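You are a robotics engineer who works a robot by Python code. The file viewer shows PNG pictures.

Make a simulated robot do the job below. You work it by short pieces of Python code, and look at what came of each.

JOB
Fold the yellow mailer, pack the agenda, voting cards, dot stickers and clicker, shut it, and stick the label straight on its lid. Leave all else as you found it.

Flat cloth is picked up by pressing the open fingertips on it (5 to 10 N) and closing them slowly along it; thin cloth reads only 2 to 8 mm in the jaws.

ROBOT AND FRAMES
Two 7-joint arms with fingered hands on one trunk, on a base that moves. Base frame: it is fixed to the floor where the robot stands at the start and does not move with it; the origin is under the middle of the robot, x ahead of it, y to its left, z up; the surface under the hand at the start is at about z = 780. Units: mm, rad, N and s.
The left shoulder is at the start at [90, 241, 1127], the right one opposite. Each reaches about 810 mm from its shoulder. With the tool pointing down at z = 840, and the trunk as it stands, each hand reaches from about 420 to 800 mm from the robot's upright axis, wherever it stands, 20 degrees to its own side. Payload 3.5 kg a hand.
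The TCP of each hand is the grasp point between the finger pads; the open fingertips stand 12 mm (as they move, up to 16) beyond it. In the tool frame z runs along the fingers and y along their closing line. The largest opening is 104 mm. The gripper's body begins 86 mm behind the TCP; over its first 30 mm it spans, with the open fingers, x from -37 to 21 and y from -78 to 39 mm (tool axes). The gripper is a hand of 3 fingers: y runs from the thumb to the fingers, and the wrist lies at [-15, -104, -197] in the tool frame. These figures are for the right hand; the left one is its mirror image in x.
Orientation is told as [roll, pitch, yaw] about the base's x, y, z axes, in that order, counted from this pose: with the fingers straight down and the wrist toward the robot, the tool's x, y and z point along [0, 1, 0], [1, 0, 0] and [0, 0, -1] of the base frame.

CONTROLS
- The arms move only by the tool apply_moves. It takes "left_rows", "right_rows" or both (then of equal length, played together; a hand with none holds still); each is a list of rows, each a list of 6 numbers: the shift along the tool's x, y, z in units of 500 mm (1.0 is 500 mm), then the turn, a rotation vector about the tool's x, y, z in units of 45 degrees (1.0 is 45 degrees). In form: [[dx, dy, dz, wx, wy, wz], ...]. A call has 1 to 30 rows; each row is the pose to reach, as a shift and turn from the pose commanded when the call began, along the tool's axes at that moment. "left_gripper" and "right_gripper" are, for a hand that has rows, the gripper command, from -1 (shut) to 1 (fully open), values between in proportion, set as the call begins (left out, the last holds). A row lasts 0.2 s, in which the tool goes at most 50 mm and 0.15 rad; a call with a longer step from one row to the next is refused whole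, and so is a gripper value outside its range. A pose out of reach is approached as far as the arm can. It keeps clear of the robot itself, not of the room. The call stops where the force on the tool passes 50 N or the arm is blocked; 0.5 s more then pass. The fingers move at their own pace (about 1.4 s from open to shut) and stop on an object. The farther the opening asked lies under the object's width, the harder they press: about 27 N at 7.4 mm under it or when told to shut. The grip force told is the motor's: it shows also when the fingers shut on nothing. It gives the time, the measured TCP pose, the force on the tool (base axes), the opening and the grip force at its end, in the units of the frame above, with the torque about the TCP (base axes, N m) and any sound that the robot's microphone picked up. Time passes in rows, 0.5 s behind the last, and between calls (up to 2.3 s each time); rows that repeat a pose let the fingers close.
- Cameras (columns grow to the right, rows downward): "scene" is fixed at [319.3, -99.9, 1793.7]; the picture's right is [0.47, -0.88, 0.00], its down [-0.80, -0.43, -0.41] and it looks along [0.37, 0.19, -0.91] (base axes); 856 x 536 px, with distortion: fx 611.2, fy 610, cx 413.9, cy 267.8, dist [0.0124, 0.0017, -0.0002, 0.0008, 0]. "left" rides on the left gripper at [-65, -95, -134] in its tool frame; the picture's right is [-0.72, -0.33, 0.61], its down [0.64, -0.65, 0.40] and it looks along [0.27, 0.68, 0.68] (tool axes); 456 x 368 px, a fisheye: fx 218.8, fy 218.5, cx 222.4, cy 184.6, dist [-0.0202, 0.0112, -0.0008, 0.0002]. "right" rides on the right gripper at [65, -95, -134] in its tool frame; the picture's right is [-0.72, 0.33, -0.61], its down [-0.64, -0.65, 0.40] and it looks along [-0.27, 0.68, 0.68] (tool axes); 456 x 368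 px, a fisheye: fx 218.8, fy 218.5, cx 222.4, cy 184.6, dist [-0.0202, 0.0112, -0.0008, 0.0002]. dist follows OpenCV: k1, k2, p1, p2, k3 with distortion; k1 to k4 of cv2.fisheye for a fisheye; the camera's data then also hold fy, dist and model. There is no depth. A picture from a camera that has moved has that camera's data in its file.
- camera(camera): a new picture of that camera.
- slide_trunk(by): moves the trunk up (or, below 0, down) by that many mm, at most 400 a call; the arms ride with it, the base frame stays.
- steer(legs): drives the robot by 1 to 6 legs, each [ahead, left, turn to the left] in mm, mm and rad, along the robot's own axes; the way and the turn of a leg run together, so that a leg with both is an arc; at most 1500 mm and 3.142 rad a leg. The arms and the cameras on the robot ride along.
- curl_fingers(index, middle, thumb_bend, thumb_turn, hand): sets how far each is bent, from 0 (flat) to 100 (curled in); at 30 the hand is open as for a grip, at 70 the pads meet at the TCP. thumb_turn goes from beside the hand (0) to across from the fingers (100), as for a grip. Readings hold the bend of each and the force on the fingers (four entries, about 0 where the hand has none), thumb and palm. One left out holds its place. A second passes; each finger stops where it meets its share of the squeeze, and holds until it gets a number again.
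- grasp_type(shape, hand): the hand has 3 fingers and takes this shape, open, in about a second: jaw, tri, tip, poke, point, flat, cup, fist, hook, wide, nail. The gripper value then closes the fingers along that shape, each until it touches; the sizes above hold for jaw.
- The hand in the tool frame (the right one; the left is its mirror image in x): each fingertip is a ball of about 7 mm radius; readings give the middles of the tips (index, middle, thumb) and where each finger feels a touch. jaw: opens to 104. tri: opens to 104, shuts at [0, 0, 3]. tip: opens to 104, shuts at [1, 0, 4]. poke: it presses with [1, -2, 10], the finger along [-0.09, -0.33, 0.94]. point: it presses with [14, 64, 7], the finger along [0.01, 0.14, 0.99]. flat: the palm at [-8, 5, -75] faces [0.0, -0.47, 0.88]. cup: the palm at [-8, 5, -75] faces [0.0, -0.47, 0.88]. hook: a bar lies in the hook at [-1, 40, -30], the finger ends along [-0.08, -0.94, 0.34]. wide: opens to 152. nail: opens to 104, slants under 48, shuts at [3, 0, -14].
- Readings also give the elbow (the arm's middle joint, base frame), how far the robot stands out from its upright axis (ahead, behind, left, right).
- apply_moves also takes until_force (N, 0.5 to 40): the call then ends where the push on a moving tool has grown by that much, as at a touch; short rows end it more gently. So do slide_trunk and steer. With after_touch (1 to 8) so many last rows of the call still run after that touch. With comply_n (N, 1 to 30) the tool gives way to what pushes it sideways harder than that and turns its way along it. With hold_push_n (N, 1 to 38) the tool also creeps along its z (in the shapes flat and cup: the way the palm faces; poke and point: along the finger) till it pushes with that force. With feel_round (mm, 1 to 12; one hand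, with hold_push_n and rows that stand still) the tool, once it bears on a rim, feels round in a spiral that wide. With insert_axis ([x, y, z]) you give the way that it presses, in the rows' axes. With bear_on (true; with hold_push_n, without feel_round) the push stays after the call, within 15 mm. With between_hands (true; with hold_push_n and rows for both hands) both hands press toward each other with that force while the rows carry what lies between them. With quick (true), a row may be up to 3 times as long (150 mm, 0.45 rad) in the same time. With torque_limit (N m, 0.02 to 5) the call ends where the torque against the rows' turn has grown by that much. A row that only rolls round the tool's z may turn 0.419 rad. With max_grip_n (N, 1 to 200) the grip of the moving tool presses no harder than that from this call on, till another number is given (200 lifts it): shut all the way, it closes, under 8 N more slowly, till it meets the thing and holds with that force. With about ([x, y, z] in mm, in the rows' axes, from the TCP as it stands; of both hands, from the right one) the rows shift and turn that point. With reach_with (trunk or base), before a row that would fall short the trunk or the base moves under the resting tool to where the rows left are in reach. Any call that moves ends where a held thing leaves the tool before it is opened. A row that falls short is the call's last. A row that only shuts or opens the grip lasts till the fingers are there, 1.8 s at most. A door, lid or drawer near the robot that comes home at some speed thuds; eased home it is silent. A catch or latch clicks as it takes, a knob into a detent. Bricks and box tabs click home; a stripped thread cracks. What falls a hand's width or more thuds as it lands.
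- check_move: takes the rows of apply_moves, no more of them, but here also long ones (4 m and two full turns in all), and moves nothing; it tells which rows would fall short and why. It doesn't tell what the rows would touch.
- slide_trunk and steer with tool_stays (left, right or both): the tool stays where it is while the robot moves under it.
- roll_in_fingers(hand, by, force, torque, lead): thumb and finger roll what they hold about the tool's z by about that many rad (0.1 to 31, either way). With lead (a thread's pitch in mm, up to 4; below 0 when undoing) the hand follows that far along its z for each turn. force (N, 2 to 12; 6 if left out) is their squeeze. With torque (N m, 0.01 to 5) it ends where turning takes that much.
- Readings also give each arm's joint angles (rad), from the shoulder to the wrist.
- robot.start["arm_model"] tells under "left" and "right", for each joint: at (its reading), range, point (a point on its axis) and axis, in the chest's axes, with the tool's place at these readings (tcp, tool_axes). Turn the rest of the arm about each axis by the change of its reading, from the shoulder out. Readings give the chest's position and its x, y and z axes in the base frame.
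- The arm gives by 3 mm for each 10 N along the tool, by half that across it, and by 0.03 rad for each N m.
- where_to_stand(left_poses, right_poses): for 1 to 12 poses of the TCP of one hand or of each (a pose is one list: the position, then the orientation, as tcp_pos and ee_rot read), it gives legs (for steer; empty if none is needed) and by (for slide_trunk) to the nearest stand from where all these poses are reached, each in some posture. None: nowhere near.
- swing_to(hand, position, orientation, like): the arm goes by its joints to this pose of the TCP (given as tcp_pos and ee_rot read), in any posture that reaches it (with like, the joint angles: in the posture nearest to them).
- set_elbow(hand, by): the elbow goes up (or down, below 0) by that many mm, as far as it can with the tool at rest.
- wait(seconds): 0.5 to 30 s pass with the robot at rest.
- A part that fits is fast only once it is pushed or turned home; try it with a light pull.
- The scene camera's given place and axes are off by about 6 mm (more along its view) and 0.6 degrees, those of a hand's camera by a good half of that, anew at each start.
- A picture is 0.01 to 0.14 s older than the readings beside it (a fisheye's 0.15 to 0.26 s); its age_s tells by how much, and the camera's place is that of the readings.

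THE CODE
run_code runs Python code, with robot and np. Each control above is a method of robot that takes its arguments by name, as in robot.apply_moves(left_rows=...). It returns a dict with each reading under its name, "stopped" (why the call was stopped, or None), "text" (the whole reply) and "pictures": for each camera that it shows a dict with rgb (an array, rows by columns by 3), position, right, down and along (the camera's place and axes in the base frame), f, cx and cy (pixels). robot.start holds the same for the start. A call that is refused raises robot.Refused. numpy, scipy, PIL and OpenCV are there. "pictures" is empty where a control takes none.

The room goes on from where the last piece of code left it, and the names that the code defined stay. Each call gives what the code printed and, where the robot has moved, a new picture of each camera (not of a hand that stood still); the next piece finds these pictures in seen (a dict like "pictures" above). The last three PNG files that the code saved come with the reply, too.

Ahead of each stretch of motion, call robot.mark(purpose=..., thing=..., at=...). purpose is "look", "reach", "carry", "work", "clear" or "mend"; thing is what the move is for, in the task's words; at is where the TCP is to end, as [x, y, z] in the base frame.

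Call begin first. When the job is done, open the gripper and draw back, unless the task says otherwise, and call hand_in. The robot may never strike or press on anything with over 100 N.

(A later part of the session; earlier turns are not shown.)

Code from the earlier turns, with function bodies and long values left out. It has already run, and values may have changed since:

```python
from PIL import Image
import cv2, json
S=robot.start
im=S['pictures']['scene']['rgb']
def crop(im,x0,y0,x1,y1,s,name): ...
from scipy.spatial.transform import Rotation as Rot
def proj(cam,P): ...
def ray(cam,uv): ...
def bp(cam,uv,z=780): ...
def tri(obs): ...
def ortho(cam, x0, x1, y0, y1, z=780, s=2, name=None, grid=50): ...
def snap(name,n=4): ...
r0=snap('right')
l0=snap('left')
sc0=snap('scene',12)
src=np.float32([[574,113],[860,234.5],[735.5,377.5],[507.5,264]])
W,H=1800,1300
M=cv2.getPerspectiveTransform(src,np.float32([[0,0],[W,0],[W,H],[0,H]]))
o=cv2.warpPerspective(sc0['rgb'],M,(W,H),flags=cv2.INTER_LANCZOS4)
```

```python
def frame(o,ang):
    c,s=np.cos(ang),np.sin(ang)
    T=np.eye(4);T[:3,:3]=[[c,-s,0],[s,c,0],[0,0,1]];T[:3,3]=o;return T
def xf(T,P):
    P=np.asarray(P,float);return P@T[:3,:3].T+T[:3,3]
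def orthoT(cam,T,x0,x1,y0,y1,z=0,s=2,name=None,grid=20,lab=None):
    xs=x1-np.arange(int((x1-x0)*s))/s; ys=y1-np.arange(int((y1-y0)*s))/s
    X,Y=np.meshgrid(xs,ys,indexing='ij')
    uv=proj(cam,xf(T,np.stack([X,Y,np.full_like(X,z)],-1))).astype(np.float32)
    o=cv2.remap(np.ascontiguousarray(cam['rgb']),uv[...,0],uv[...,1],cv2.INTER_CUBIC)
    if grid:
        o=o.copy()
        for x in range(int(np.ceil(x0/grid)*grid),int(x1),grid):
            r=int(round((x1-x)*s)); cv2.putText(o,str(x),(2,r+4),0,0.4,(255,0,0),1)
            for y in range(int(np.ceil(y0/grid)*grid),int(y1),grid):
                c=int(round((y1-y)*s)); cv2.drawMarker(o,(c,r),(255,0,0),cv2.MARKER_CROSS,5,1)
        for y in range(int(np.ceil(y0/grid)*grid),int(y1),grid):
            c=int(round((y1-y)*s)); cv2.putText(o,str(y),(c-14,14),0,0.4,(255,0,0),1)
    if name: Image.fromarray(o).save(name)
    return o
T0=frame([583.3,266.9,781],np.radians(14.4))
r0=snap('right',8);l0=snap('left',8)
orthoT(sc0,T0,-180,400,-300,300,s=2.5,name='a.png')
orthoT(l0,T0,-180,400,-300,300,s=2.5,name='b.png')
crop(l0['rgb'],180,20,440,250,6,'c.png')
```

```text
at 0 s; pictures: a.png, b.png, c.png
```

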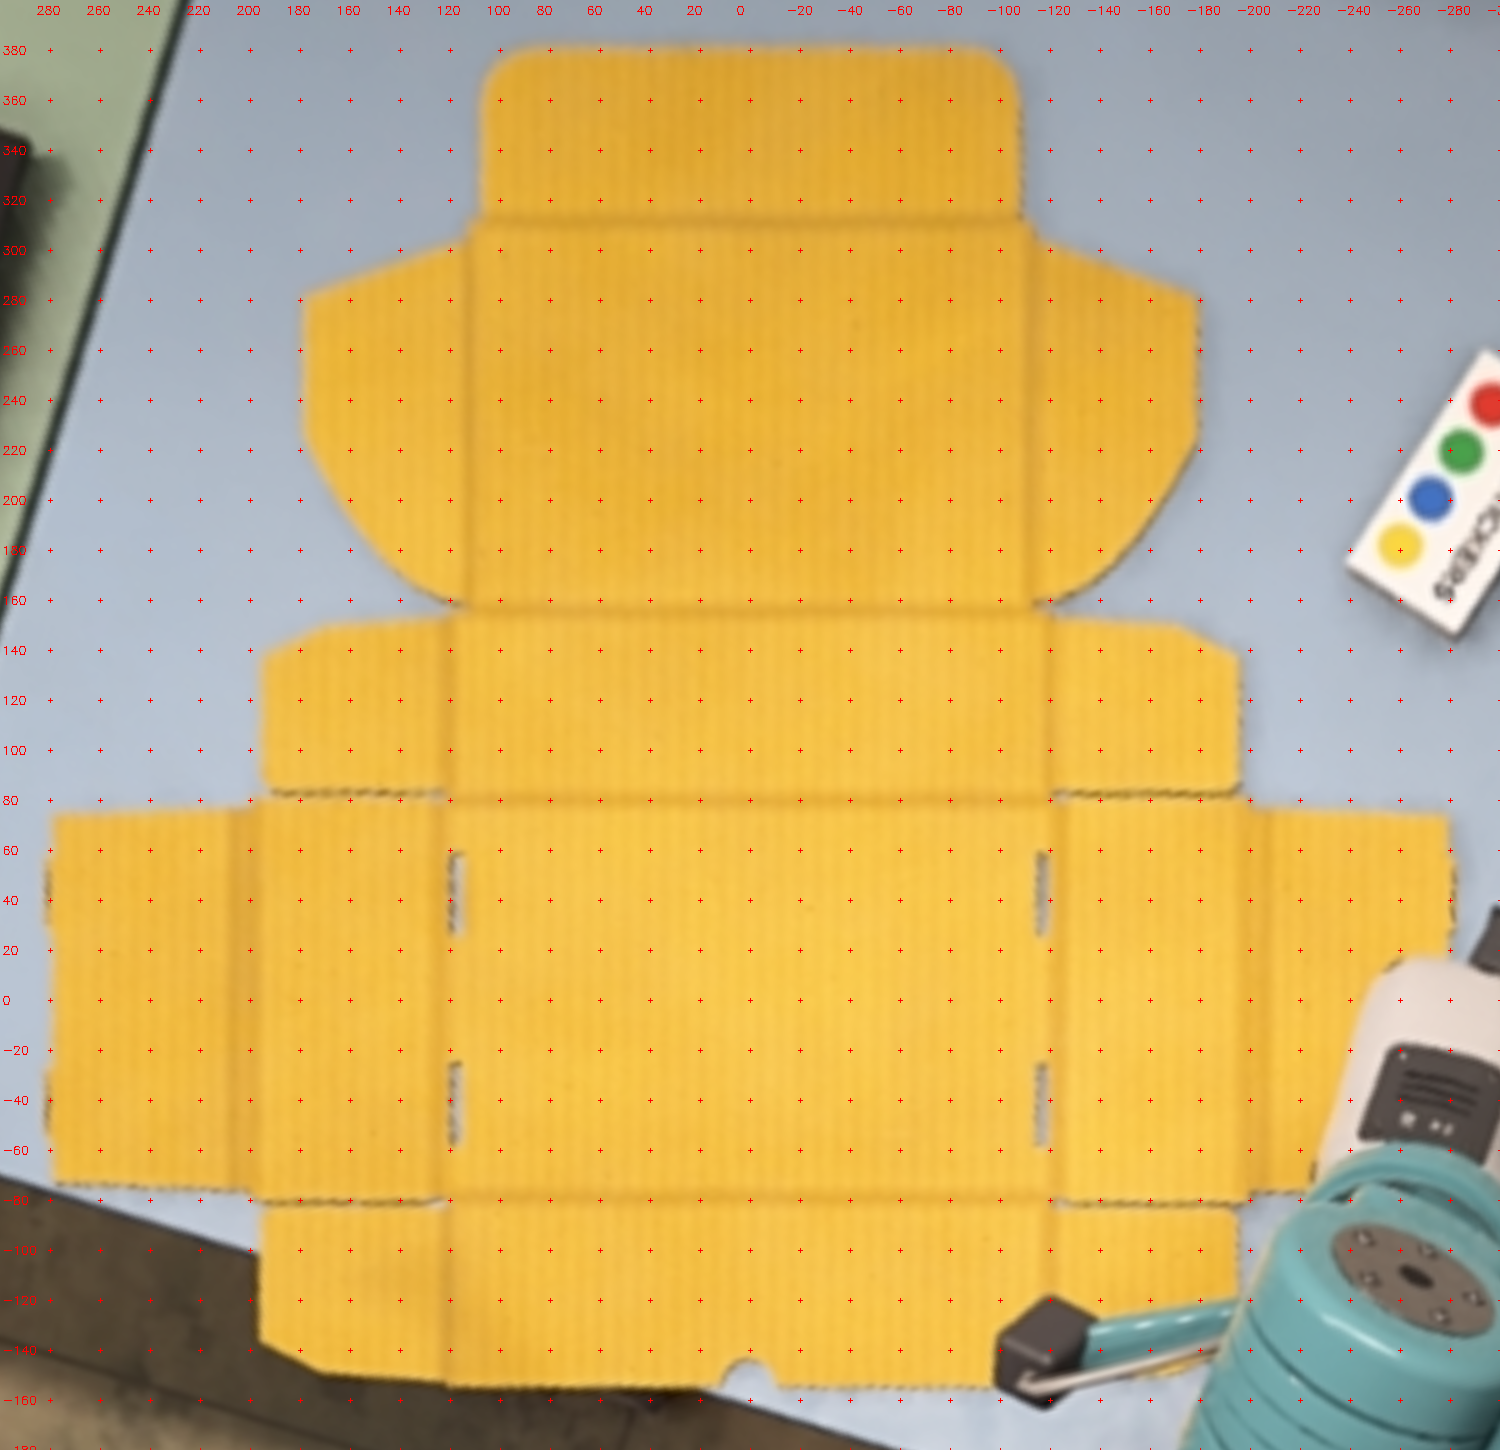

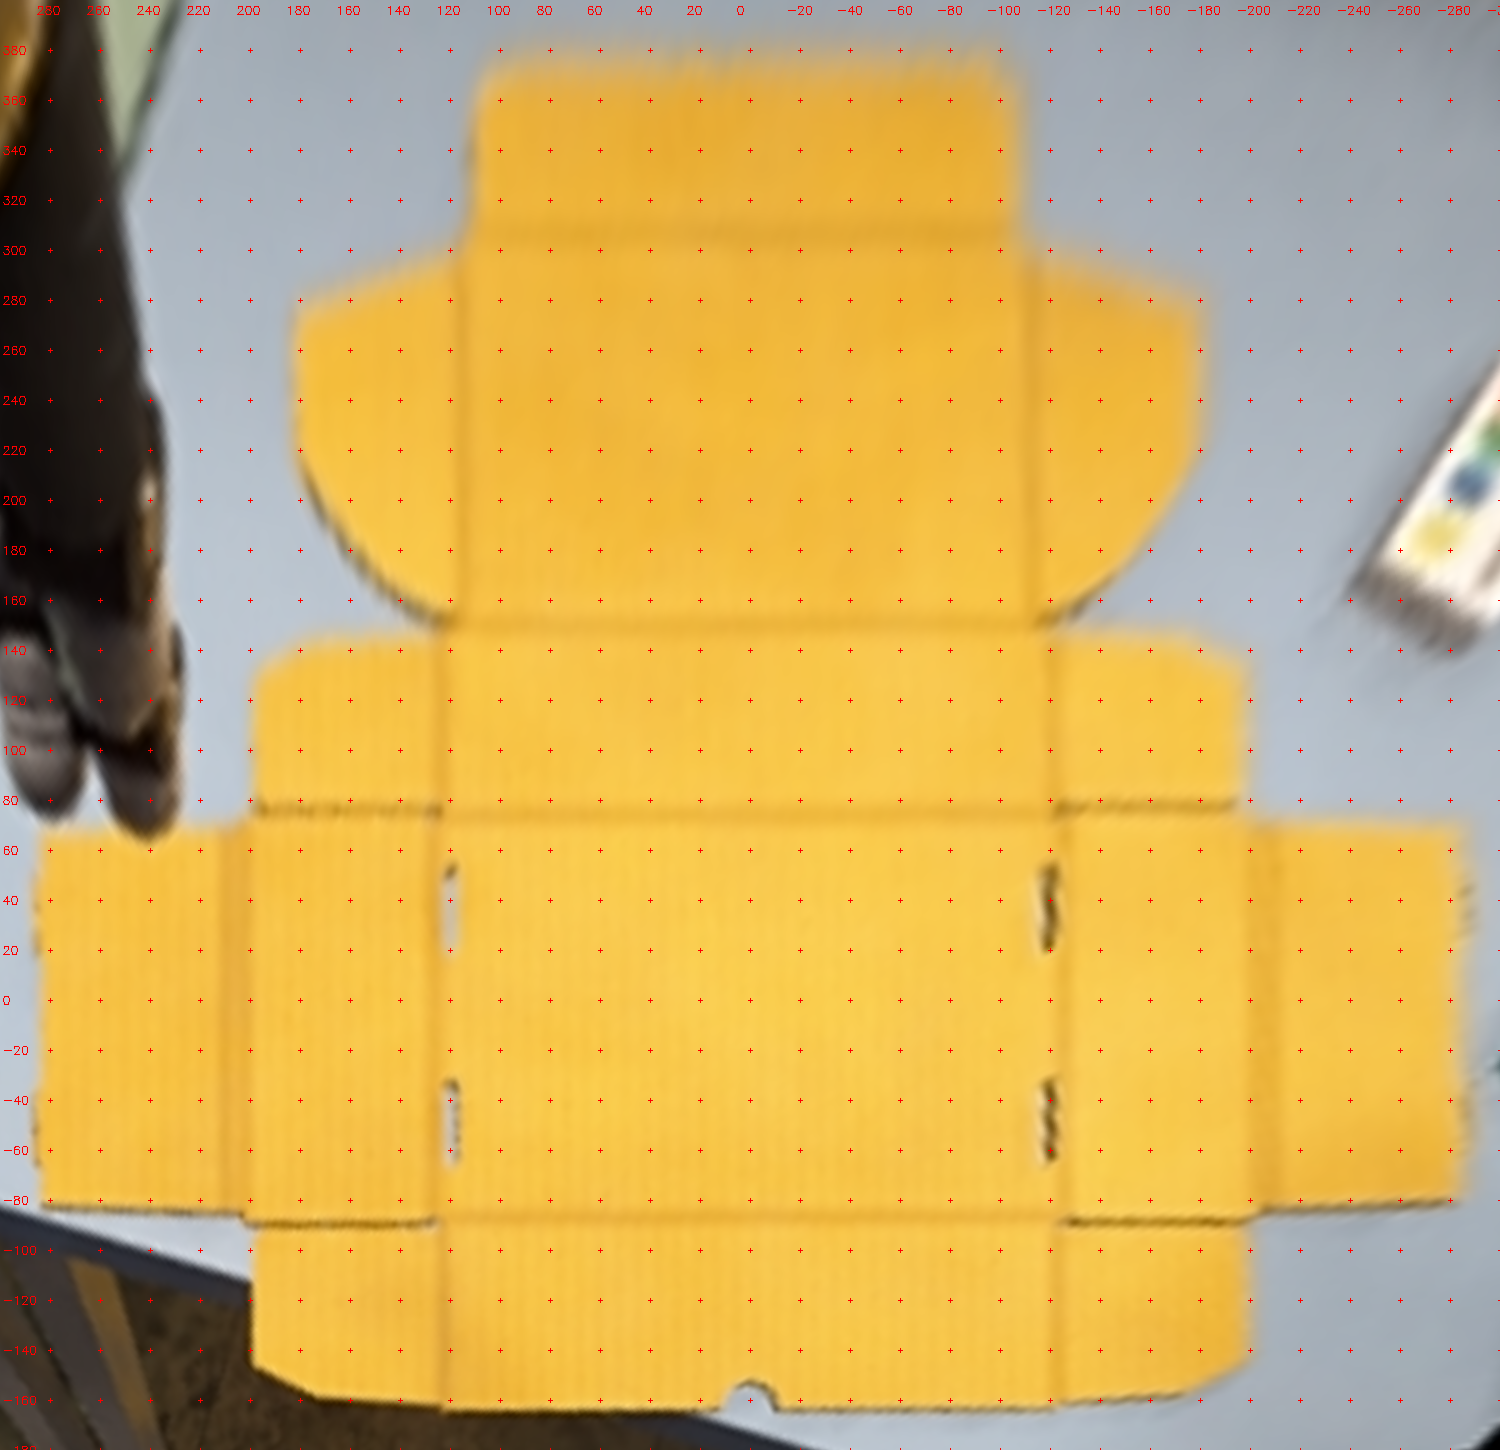

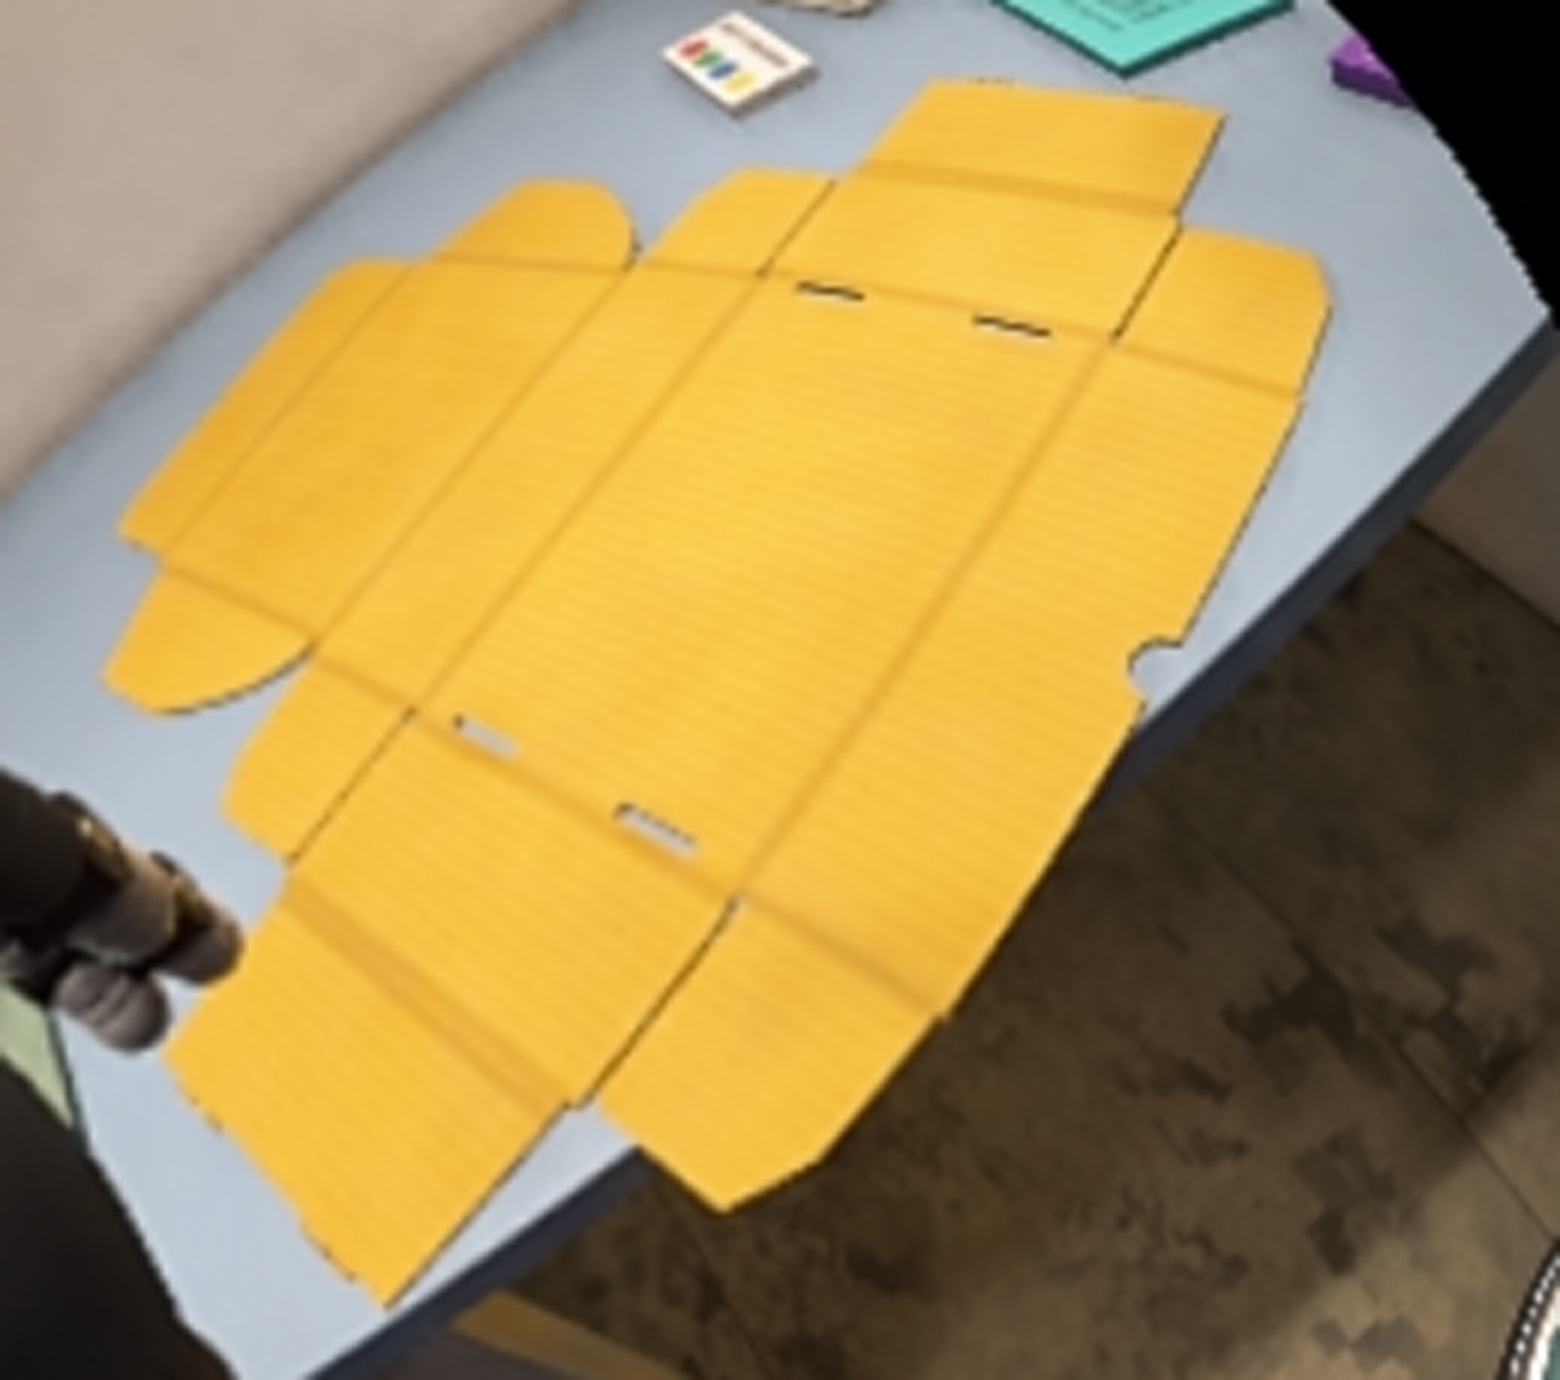

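```python
crop(sc0['rgb'],0,250,140,420,8,'a.png')
crop(l0['rgb'],0,100,300,368,5,'b.png')
crop(r0['rgb'],156,100,456,368,5,'c.png')
import inspect
print([m for m in dir(robot) if not m.startswith('_')])
```

```text
['Refused', 'start']
at 0 s; pictures: a.png, b.png, c.png
```

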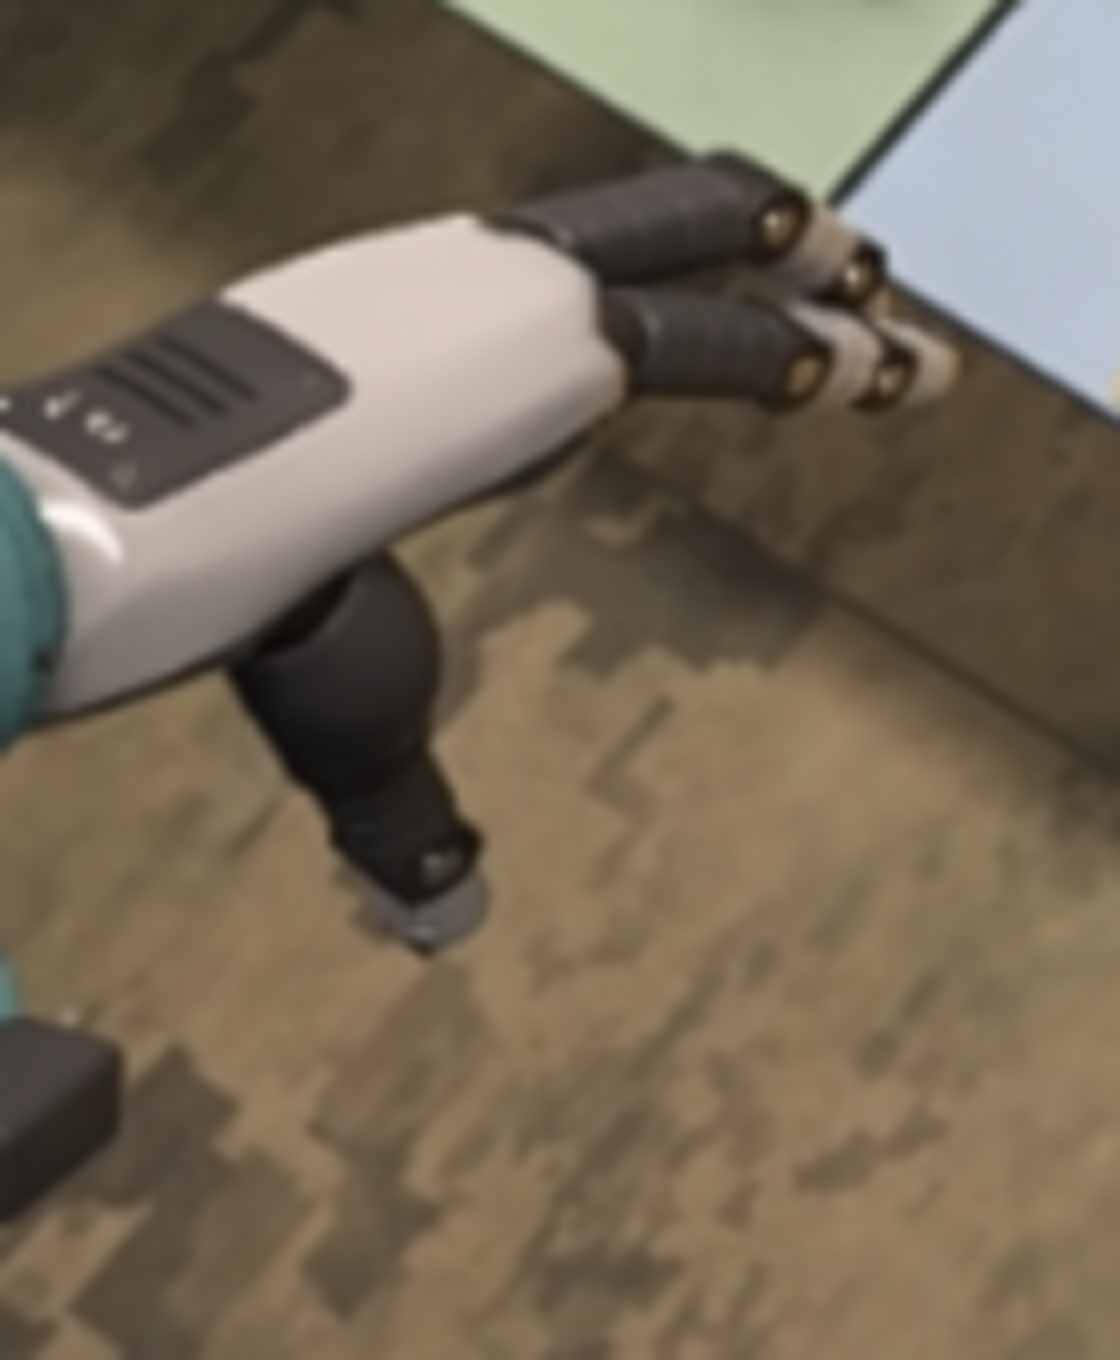

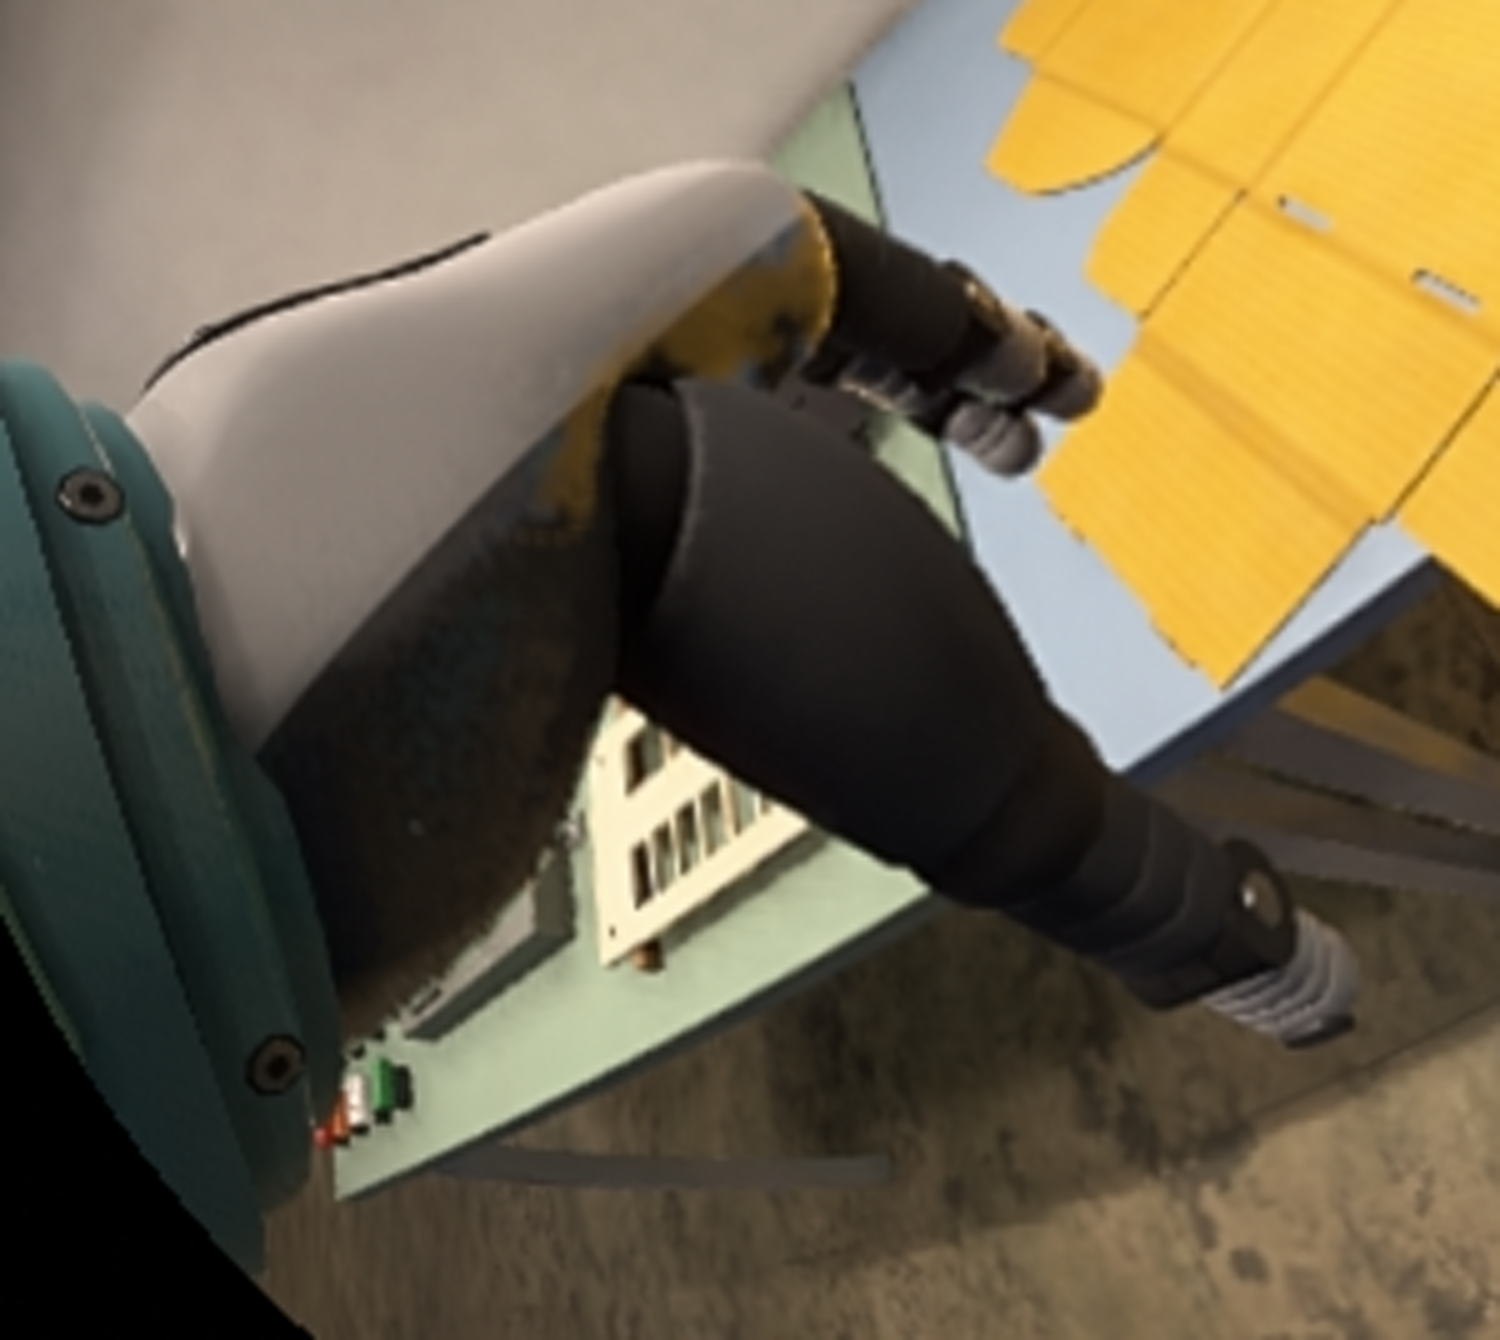

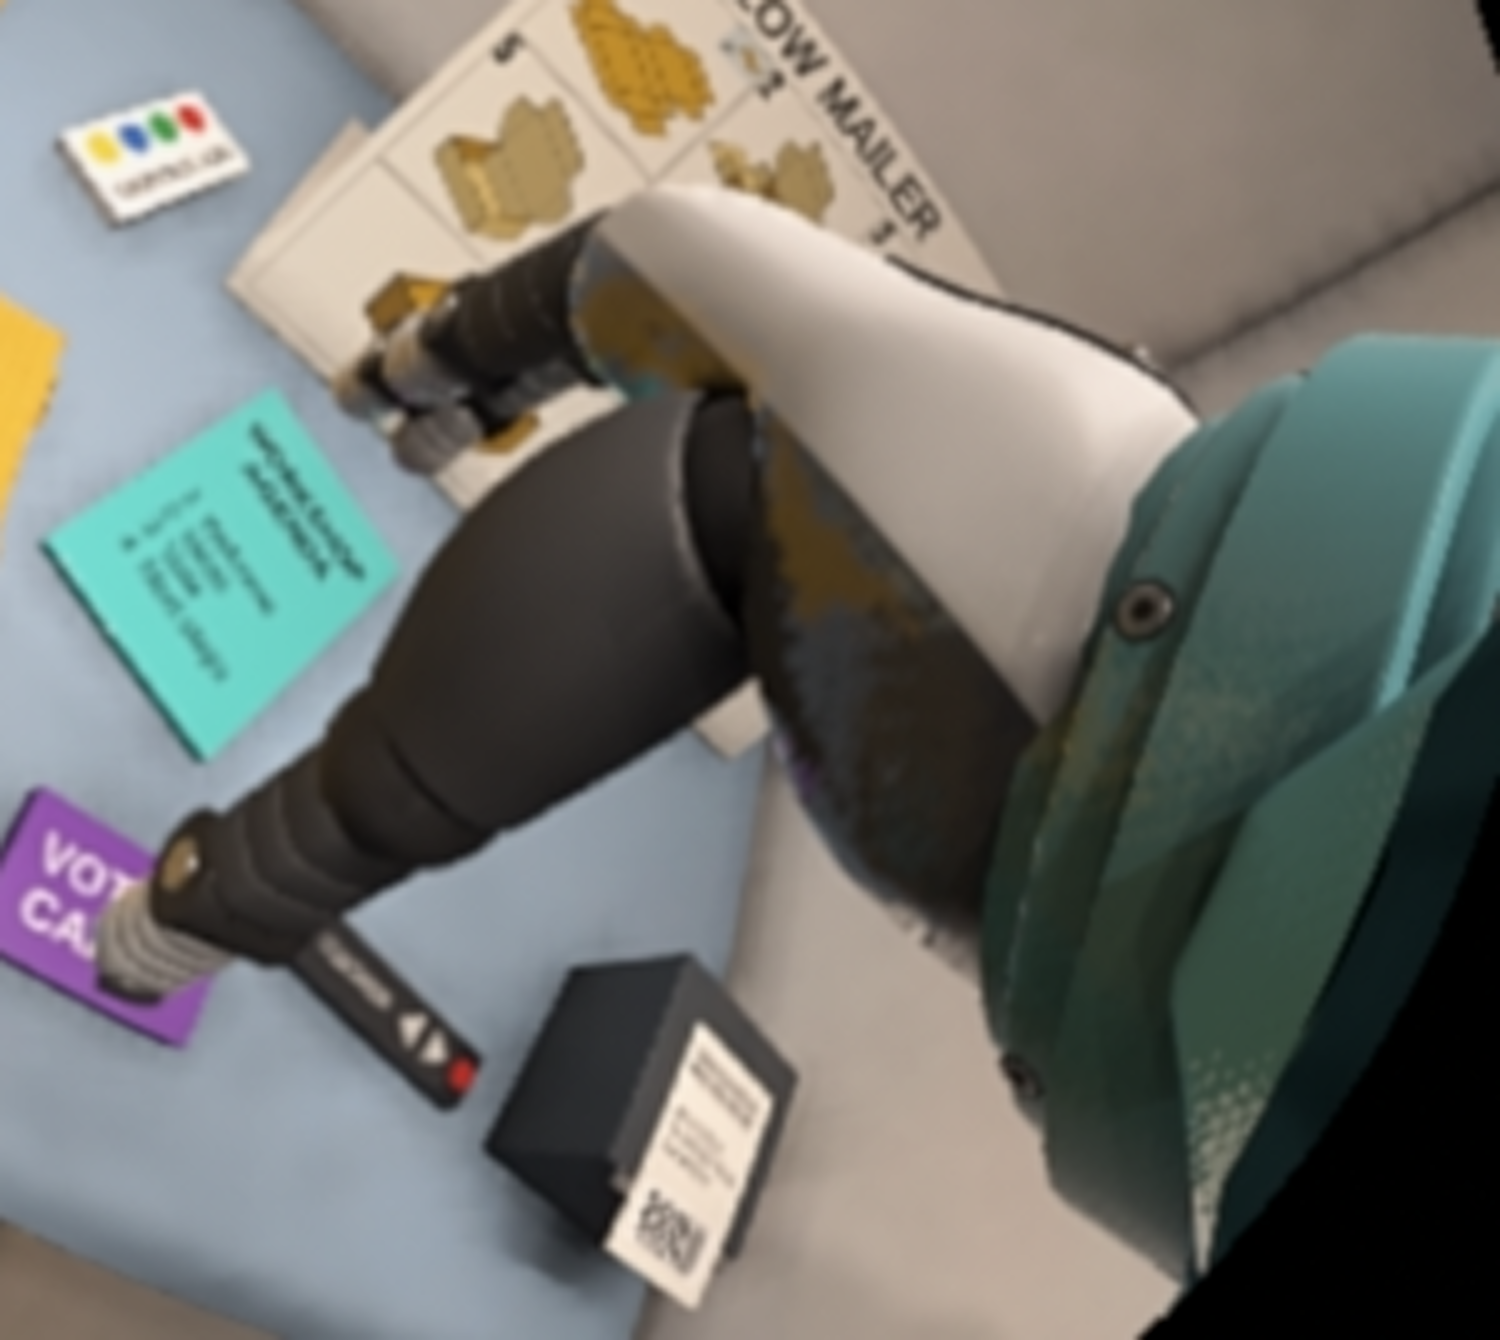

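```python
from scipy.optimize import least_squares
np.set_printoptions(precision=2,suppress=True,linewidth=170)
R0=np.array([[0,1,0],[1,0,0],[0,0,-1.]]).T
def rpy2R(r): return Rot.from_euler('xyz',r).as_matrix()@R0
def R2rpy(R): return Rot.from_matrix(R@R0.T).as_euler('xyz')
def adj(cam,d):
    # d: shift (camera axes) and turn (camera axes)
    c=dict(cam); A=np.stack([cam['right'],cam['down'],cam['along']],1).astype(float)
    U,_,Vt=np.linalg.svd(A);A=U@Vt
    c['position']=np.asarray(cam['position'])+A@d[:3]; A=A@Rot.from_rotvec(d[3:6]).as_matrix()
    c['right'],c['down'],c['along']=A.T; return c
def feat(img):
    f=img.astype(np.float32); l=f.sum(2)+1
    y=(f[...,0]-f[...,2])/l*3
    g=np.log(l); g=g-cv2.GaussianBlur(g,(0,0),8)
    return cv2.GaussianBlur(y,(0,0),2.0),cv2.GaussianBlur(g,(0,0),2.0)
def match(camA,TA,camB,TB,pt,h=22,sr=14,s=2):
    a=orthoT(camA,TA,pt[0]-h,pt[0]+h,pt[1]-h,pt[1]+h,s=s,grid=0)
    b=orthoT(camB,TB,pt[0]-h-sr,pt[0]+h+sr,pt[1]-h-sr,pt[1]+h+sr,s=s,grid=0)
    fa=feat(a)[0];fb=feat(b)[0]
    r=cv2.matchTemplate(fb,fa,cv2.TM_CCOEFF_NORMED)
    i,j=np.unravel_index(r.argmax(),r.shape)
    if i in(0,r.shape[0]-1) or j in(0,r.shape[1]-1): return None,0
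    di=0.5*(r[i-1,j]-r[i+1,j])/(r[i-1,j]-2*r[i,j]+r[i+1,j]); dj=0.5*(r[i,j-1]-r[i,j+1])/(r[i,j-1]-2*r[i,j]+r[i,j+1])
    return np.array([pt[0]-((i+di)/s-sr),pt[1]-((j+dj)/s-sr)]),r.max()
FP=[(42,117),(-42,117),(42,-117),(-42,-117),(-148,0),(80,197),(80,-197),(145,188),(145,-188),(158,128),(158,-128),(283,178),(283,-178),(375,100),(375,-100),(308,113),(308,-113),(74,-279),(-145,188)]
OBS=[] # (camname, cam, uv, pointid)
for k,p in enumerate(FP):
    OBS.append(('scene',sc0,proj(sc0,xf(T0,[p[0],p[1],0])),k))
    for n,c in(('left',l0),('right',r0)):
        q,sc=match(sc0,T0,c,T0,p)
        ok=q is not None and sc>0.85 and not(n=='right' and p[0]<60 and p[1]>60) and not (n=='right' and p[0]<-100)
        print(p,n,None if q is None else q-p,round(float(sc),2),ok)
        if ok: OBS.append((n,c,proj(c,xf(T0,[q[0],q[1],0])),k))
```

```text
(42, 117) left [-7.66  2.68] 0.99 True
(42, 117) right [-8.33  1.53] 0.94 False
(-42, 117) left [-8.63  2.5 ] 0.99 True
(-42, 117) right [ -0.61 -12.92] 0.06 False
(42, -117) left [-6.8   2.72] 0.86 True
(42, -117) right [-7.03  5.47] 1.0 True
(-42, -117) left [-8.41  1.74] 0.83 False
(-42, -117) right [-5.29  4.9 ] 1.0 True
(-148, 0) left [-11.01   0.8 ] 0.92 True
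(-148, 0) right None 0.0 False
(80, 197) left [-7.42  4.21] 0.98 True
(80, 197) right [10.58 10.56] 0.43 False
(80, -197) left [-5.94 -1.02] 0.98 True
(80, -197) right [-7.5   7.34] 0.99 True
(145, 188) left [-5.81  2.98] 0.99 True
(145, 188) right [-9.05  1.41] 0.99 True
(145, -188) left [-4.73 -2.44] 0.98 True
(145, -188) right [-8.18  7.88] 1.0 True
(158, 128) left [-6.55  6.61] 0.96 True
(158, 128) right [-9.9   3.25] 0.99 True
(158, -128) left [-5.41 -1.05] 0.95 True
(158, -128) right [-9.    6.22] 0.98 True
(283, 178) left [-5.56  3.75] 0.99 True
(283, 178) right [-11.13   3.33] 0.98 True
(283, -178) left [-3.44 -0.9 ] 0.96 True
(283, -178) right [-10.76   8.88] 0.99 True
(375, 100) left [-5.46  3.13] 0.98 True
(375, 100) right [-12.78   4.41] 0.98 True
(375, -100) left [-4.6   0.66] 0.96 True
(375, -100) right [-13.51   8.03] 0.99 True
(308, 113) left [-6.05  4.18] 0.99 True
(308, 113) right [-12.67   3.28] 0.98 True
(308, -113) left [-6.26  2.  ] 0.97 True
(308, -113) right [-12.86   7.13] 0.99 True
(74, -279) left [-4.34 -4.66] 0.98 True
(74, -279) right [-6.89  8.54] 1.0 True
(-145, 188) left [-10.82   3.91] 0.82 False
(-145, 188) right None 0.0 False
at 0 s; pictures: none, as the robot has not moved
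```

```python
def poseT(r,h):
    T=np.eye(4);T[:3,:3]=rpy2R(r[h+'_ee_rot']);T[:3,3]=r[h+'_tcp_pos'];return T
NP=len(FP)
def unpack(x): return {'scene':x[0:6],'left':x[6:12],'right':x[12:18]},x[18],x[19:].reshape(-1,2)
EXTRA=[] # (camname,cam,uv,3Dpoint,sigma)
def resid(x):
    D,z,P=unpack(x); r=[]
    for n,c,uv,k in OBS: r+=list((proj(adj(c,D[n]),[P[k,0],P[k,1],z])-uv)/0.35)
    for n,c,uv,p,sg in EXTRA: r+=list((proj(adj(c,D[n]),p)-uv)/sg)
    r+=list(D['scene'][:3]/np.array([4,4,7]))+list(D['scene'][3:]/0.007)
    for n in('left','right'): r+=list(D[n][:3]/2.5)+list(D[n][3:]/0.004)
    r.append((z-782)/4)
    return np.array(r)
x0=np.r_[np.zeros(18),782,np.array([xf(T0,[p[0],p[1],0])[:2] for p in FP]).ravel()]
sol=least_squares(resid,x0,loss='soft_l1',x_scale='jac')
CAL,zb,P=unpack(sol.x)
for k in CAL: print(k,CAL[k][:3],np.degrees(CAL[k][3:]))
print(zb,np.std(sol.fun))
def cal(c,n): return adj(c,CAL[n])
def overlay(cam,pts,name,box=None,s=4,col=(255,0,0),rad=None,lines=None):
    im=cam['rgb']; 
    if box is None: box=(0,0,im.shape[1],im.shape[0])
    x0,y0,x1,y1=box
    c=cv2.resize(np.ascontiguousarray(im[y0:y1,x0:x1]),None,fx=s,fy=s,interpolation=cv2.INTER_CUBIC)
    tf=lambda p:(proj(cam,p)-[x0,y0]+0.5)*s-0.5
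    for p in pts:
        q=tf(p)
        cv2.drawMarker(c,(int(round(q[0])),int(round(q[1]))),col,cv2.MARKER_CROSS,8,1)
        if rad:
            d=np.asarray(p)-cam['position'];e=np.cross(d,[0.3,0.5,0.8]);e/=np.linalg.norm(e);f=np.cross(d,e);f/=np.linalg.norm(f)
            cv2.polylines(c,[np.int32(np.round(tf(np.array([p+rad*(np.cos(a)*e+np.sin(a)*f) for a in np.linspace(0,6.3,24)]))))],True,col,1)
    for L in (lines or []):
        L=np.asarray(L,float); Q=np.concatenate([np.linspace(L[i],L[i+1],12) for i in range(len(L)-1)])
        cv2.polylines(c,[np.int32(np.round(tf(Q)))],False,col,1,cv2.LINE_AA)
    if name: Image.fromarray(c).save(name)
    return c
tl=xf(poseT(S,'left'),S['left_fingertips']); tr=xf(poseT(S,'right'),S['right_fingertips'])
overlay(cal(sc0,'scene'),tl,'a.png',(0,250,140,420),7,rad=7)
overlay(cal(l0,'left'),tl,'b.png',(140,120,300,330),6,rad=7)
overlay(cal(r0,'right'),tr,'c.png',(156,120,316,330),6,rad=7)
```

```text
scene [-1.02  1.32  1.45] [-0.15 -0.35 -0.17]
left [-0.01 -0.04  6.48] [-0.13 -0.11  0.02]
right [ 2.35  0.22 -5.05] [-0.06  0.09 -0.  ]
780.4923687226029 0.5905095692596334
at 0 s; pictures: a.png, b.png, c.png
```

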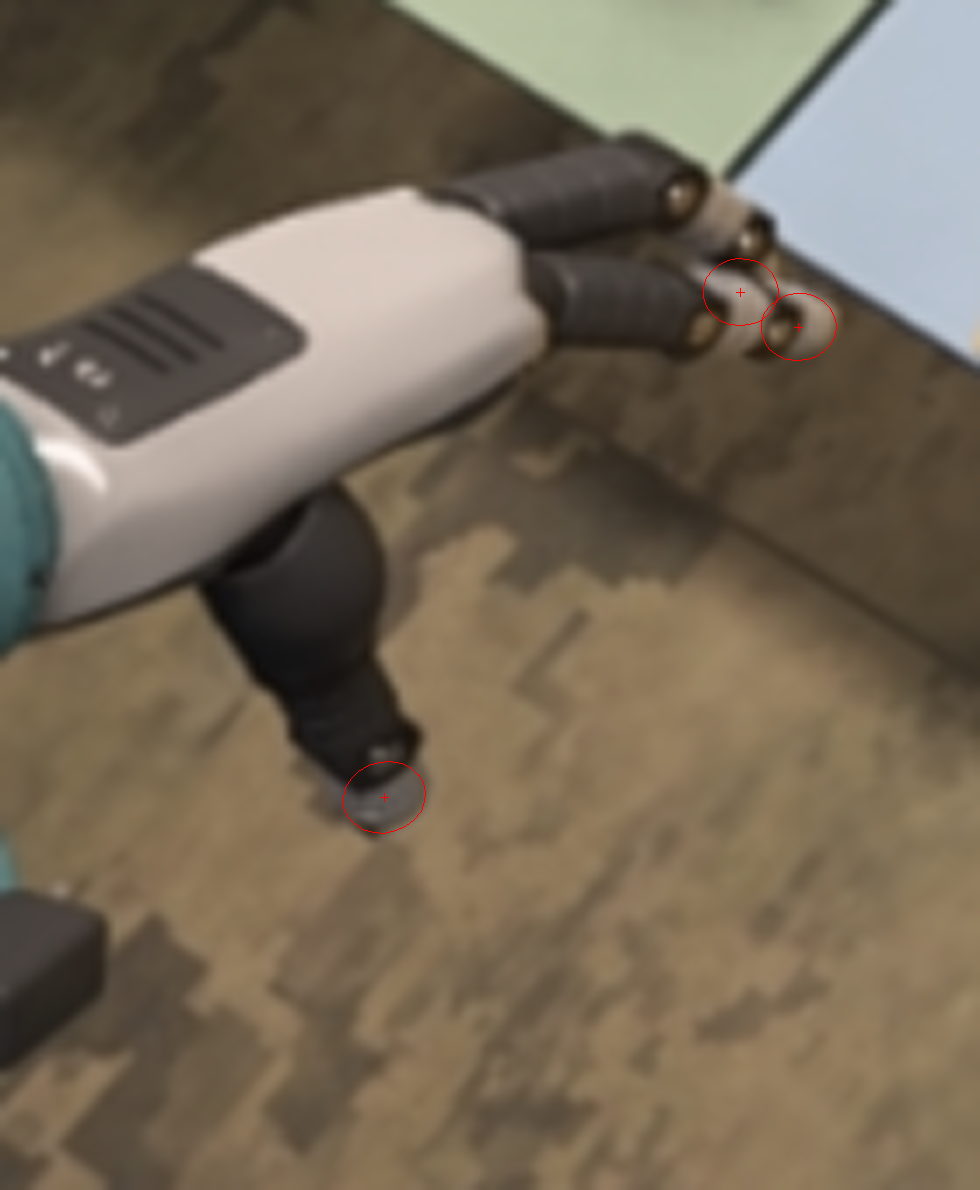

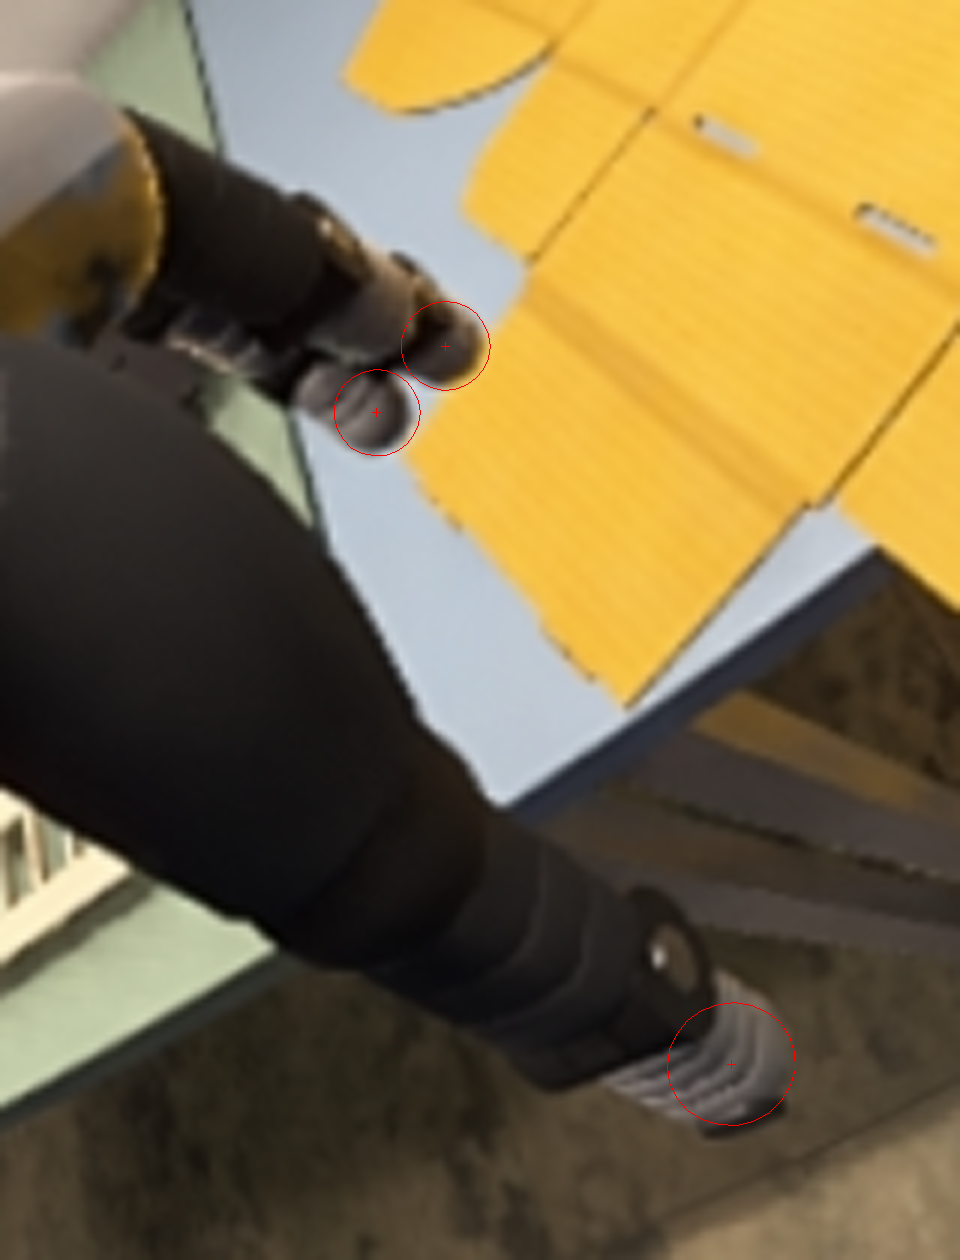

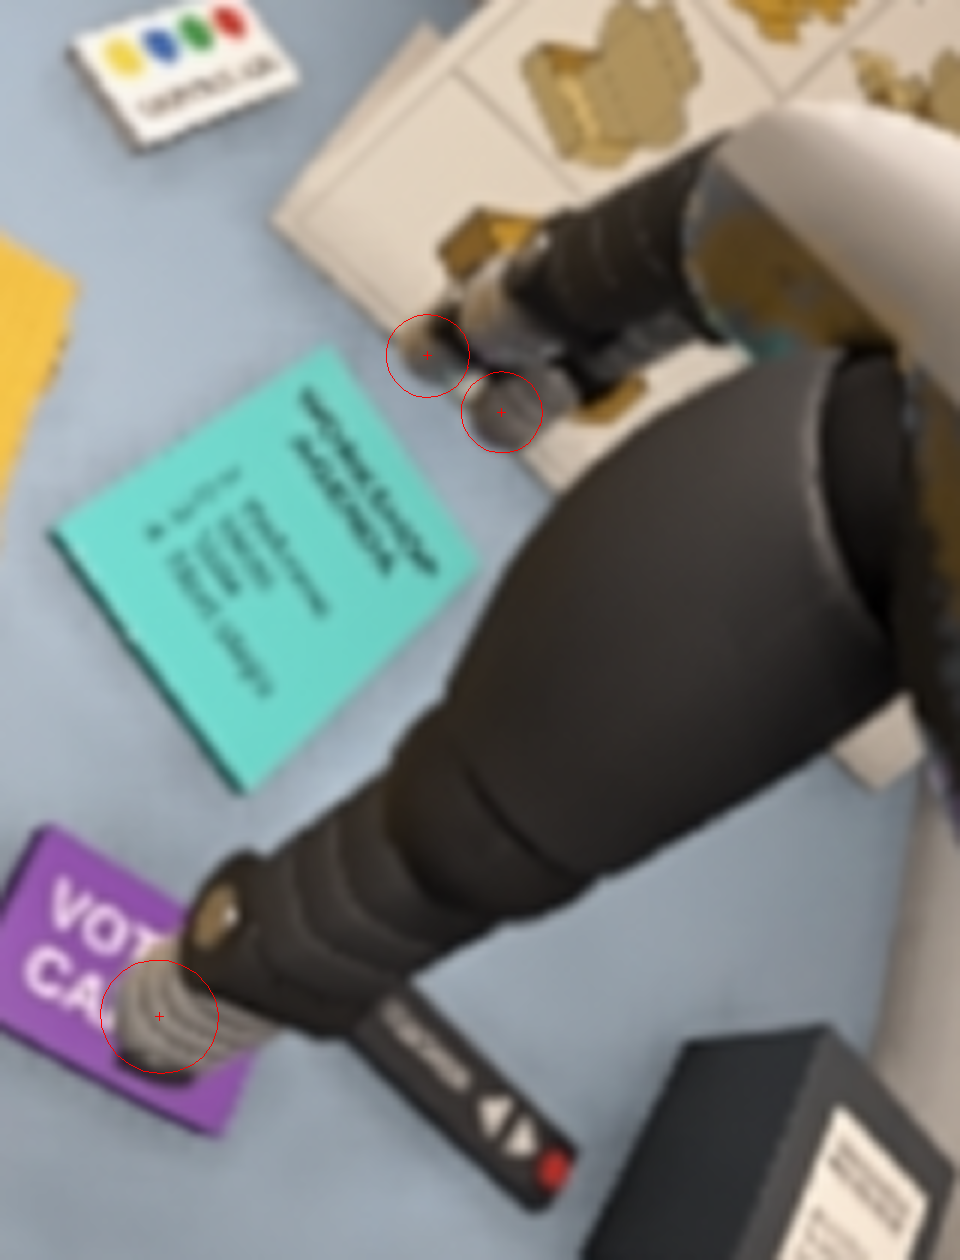

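```python
scC=cal(sc0,'scene');lC=cal(l0,'left');rC=cal(r0,'right')
Pm=np.array(FP,float)
# similarity fit of the blank frame
def fit2d(A,B):
    a=A-A.mean(0);b=B-B.mean(0);ang=np.arctan2((a[:,0]*b[:,1]-a[:,1]*b[:,0]).sum(),(a*b).sum());sc=np.sqrt((b**2).sum()/(a**2).sum())
    Rm=np.array([[np.cos(ang),-np.sin(ang)],[np.sin(ang),np.cos(ang)]]);return B.mean(0)-sc*Rm@A.mean(0),ang,sc
o,ang,scl=fit2d(Pm,P);print(o,np.degrees(ang),scl)
TB=frame([o[0],o[1],781],ang)
ortho(scC,330,1150,-100,950,z=780,s=1.5,name='a.png')
ortho(lC,250,700,-100,950,z=780,s=1.5,name='b.png')
# arm model
AM=S['arm_model']
def chestT(r):
    T=np.eye(4);T[:3,:3]=np.array(r['chest axes']).T;T[:3,3]=r['chest position'];return T
def fk(h,q,full=False):
    m=AM[h];T=np.eye(4);pts=[];axs=[]
    for i in range(7):
        a=np.array(m['axis'][i]);a=a/np.linalg.norm(a);p=np.array(m['point'][i])
        pts.append(xf(T,p));axs.append(T[:3,:3]@a)
        Rm=Rot.from_rotvec(a*(q[i]-m['at'][i])).as_matrix();E=np.eye(4);E[:3,:3]=Rm;E[:3,3]=p-Rm@p;T=T@E
    H=np.eye(4);U,_,Vt=np.linalg.svd(np.array(m['tool_axes']).T);H[:3,:3]=U@Vt;H[:3,3]=m['tcp']
    return (T@H,np.array(pts),np.array(axs)) if full else T@H
def ik(h,Tw,q0,C,it=60):
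    Tt=np.linalg.inv(C)@Tw;q=np.array(q0,float);rg=np.array(AM[h]['range'])
    for _ in range(it):
        T,pts,axs=fk(h,q,True)
        e=np.r_[(Tt[:3,3]-T[:3,3])/300,Rot.from_matrix(Tt[:3,:3]@T[:3,:3].T).as_rotvec()]
        if np.linalg.norm(e)<5e-4: break
        J=np.r_[np.cross(axs,T[:3,3]-pts).T/300,axs.T]
        w=np.ones(7)
        for _2 in range(3):
            Jw=J*w;dq=w*(Jw.T@np.linalg.solve(Jw@Jw.T+1e-3*np.eye(6),e))
            bad=((q+dq<rg[:,0]+0.03)&(dq<0))|((q+dq>rg[:,1]-0.03)&(dq>0))
            if not bad.any(): break
            w[bad]=0.02
        dq*=min(1,0.25/np.abs(dq).max());q=np.clip(q+dq,rg[:,0]+0.02,rg[:,1]-0.02)
    T,pts,axs=fk(h,q,True)
    return q,np.linalg.norm(Tt[:3,3]-T[:3,3]),np.linalg.norm(Rot.from_matrix(Tt[:3,:3]@T[:3,:3].T).as_rotvec()),xf(C,pts)
for h in('left','right'): print((chestT(S)@fk(h,S[h+'_joint angles']))[:3,3])
```

```text
[575.39 271.03] 14.614549530306626 0.9977278035942295
[342.41 451.95 965.69]
[ 519.12  -28.76 1001.68]
at 0 s; pictures: a.png, b.png
```

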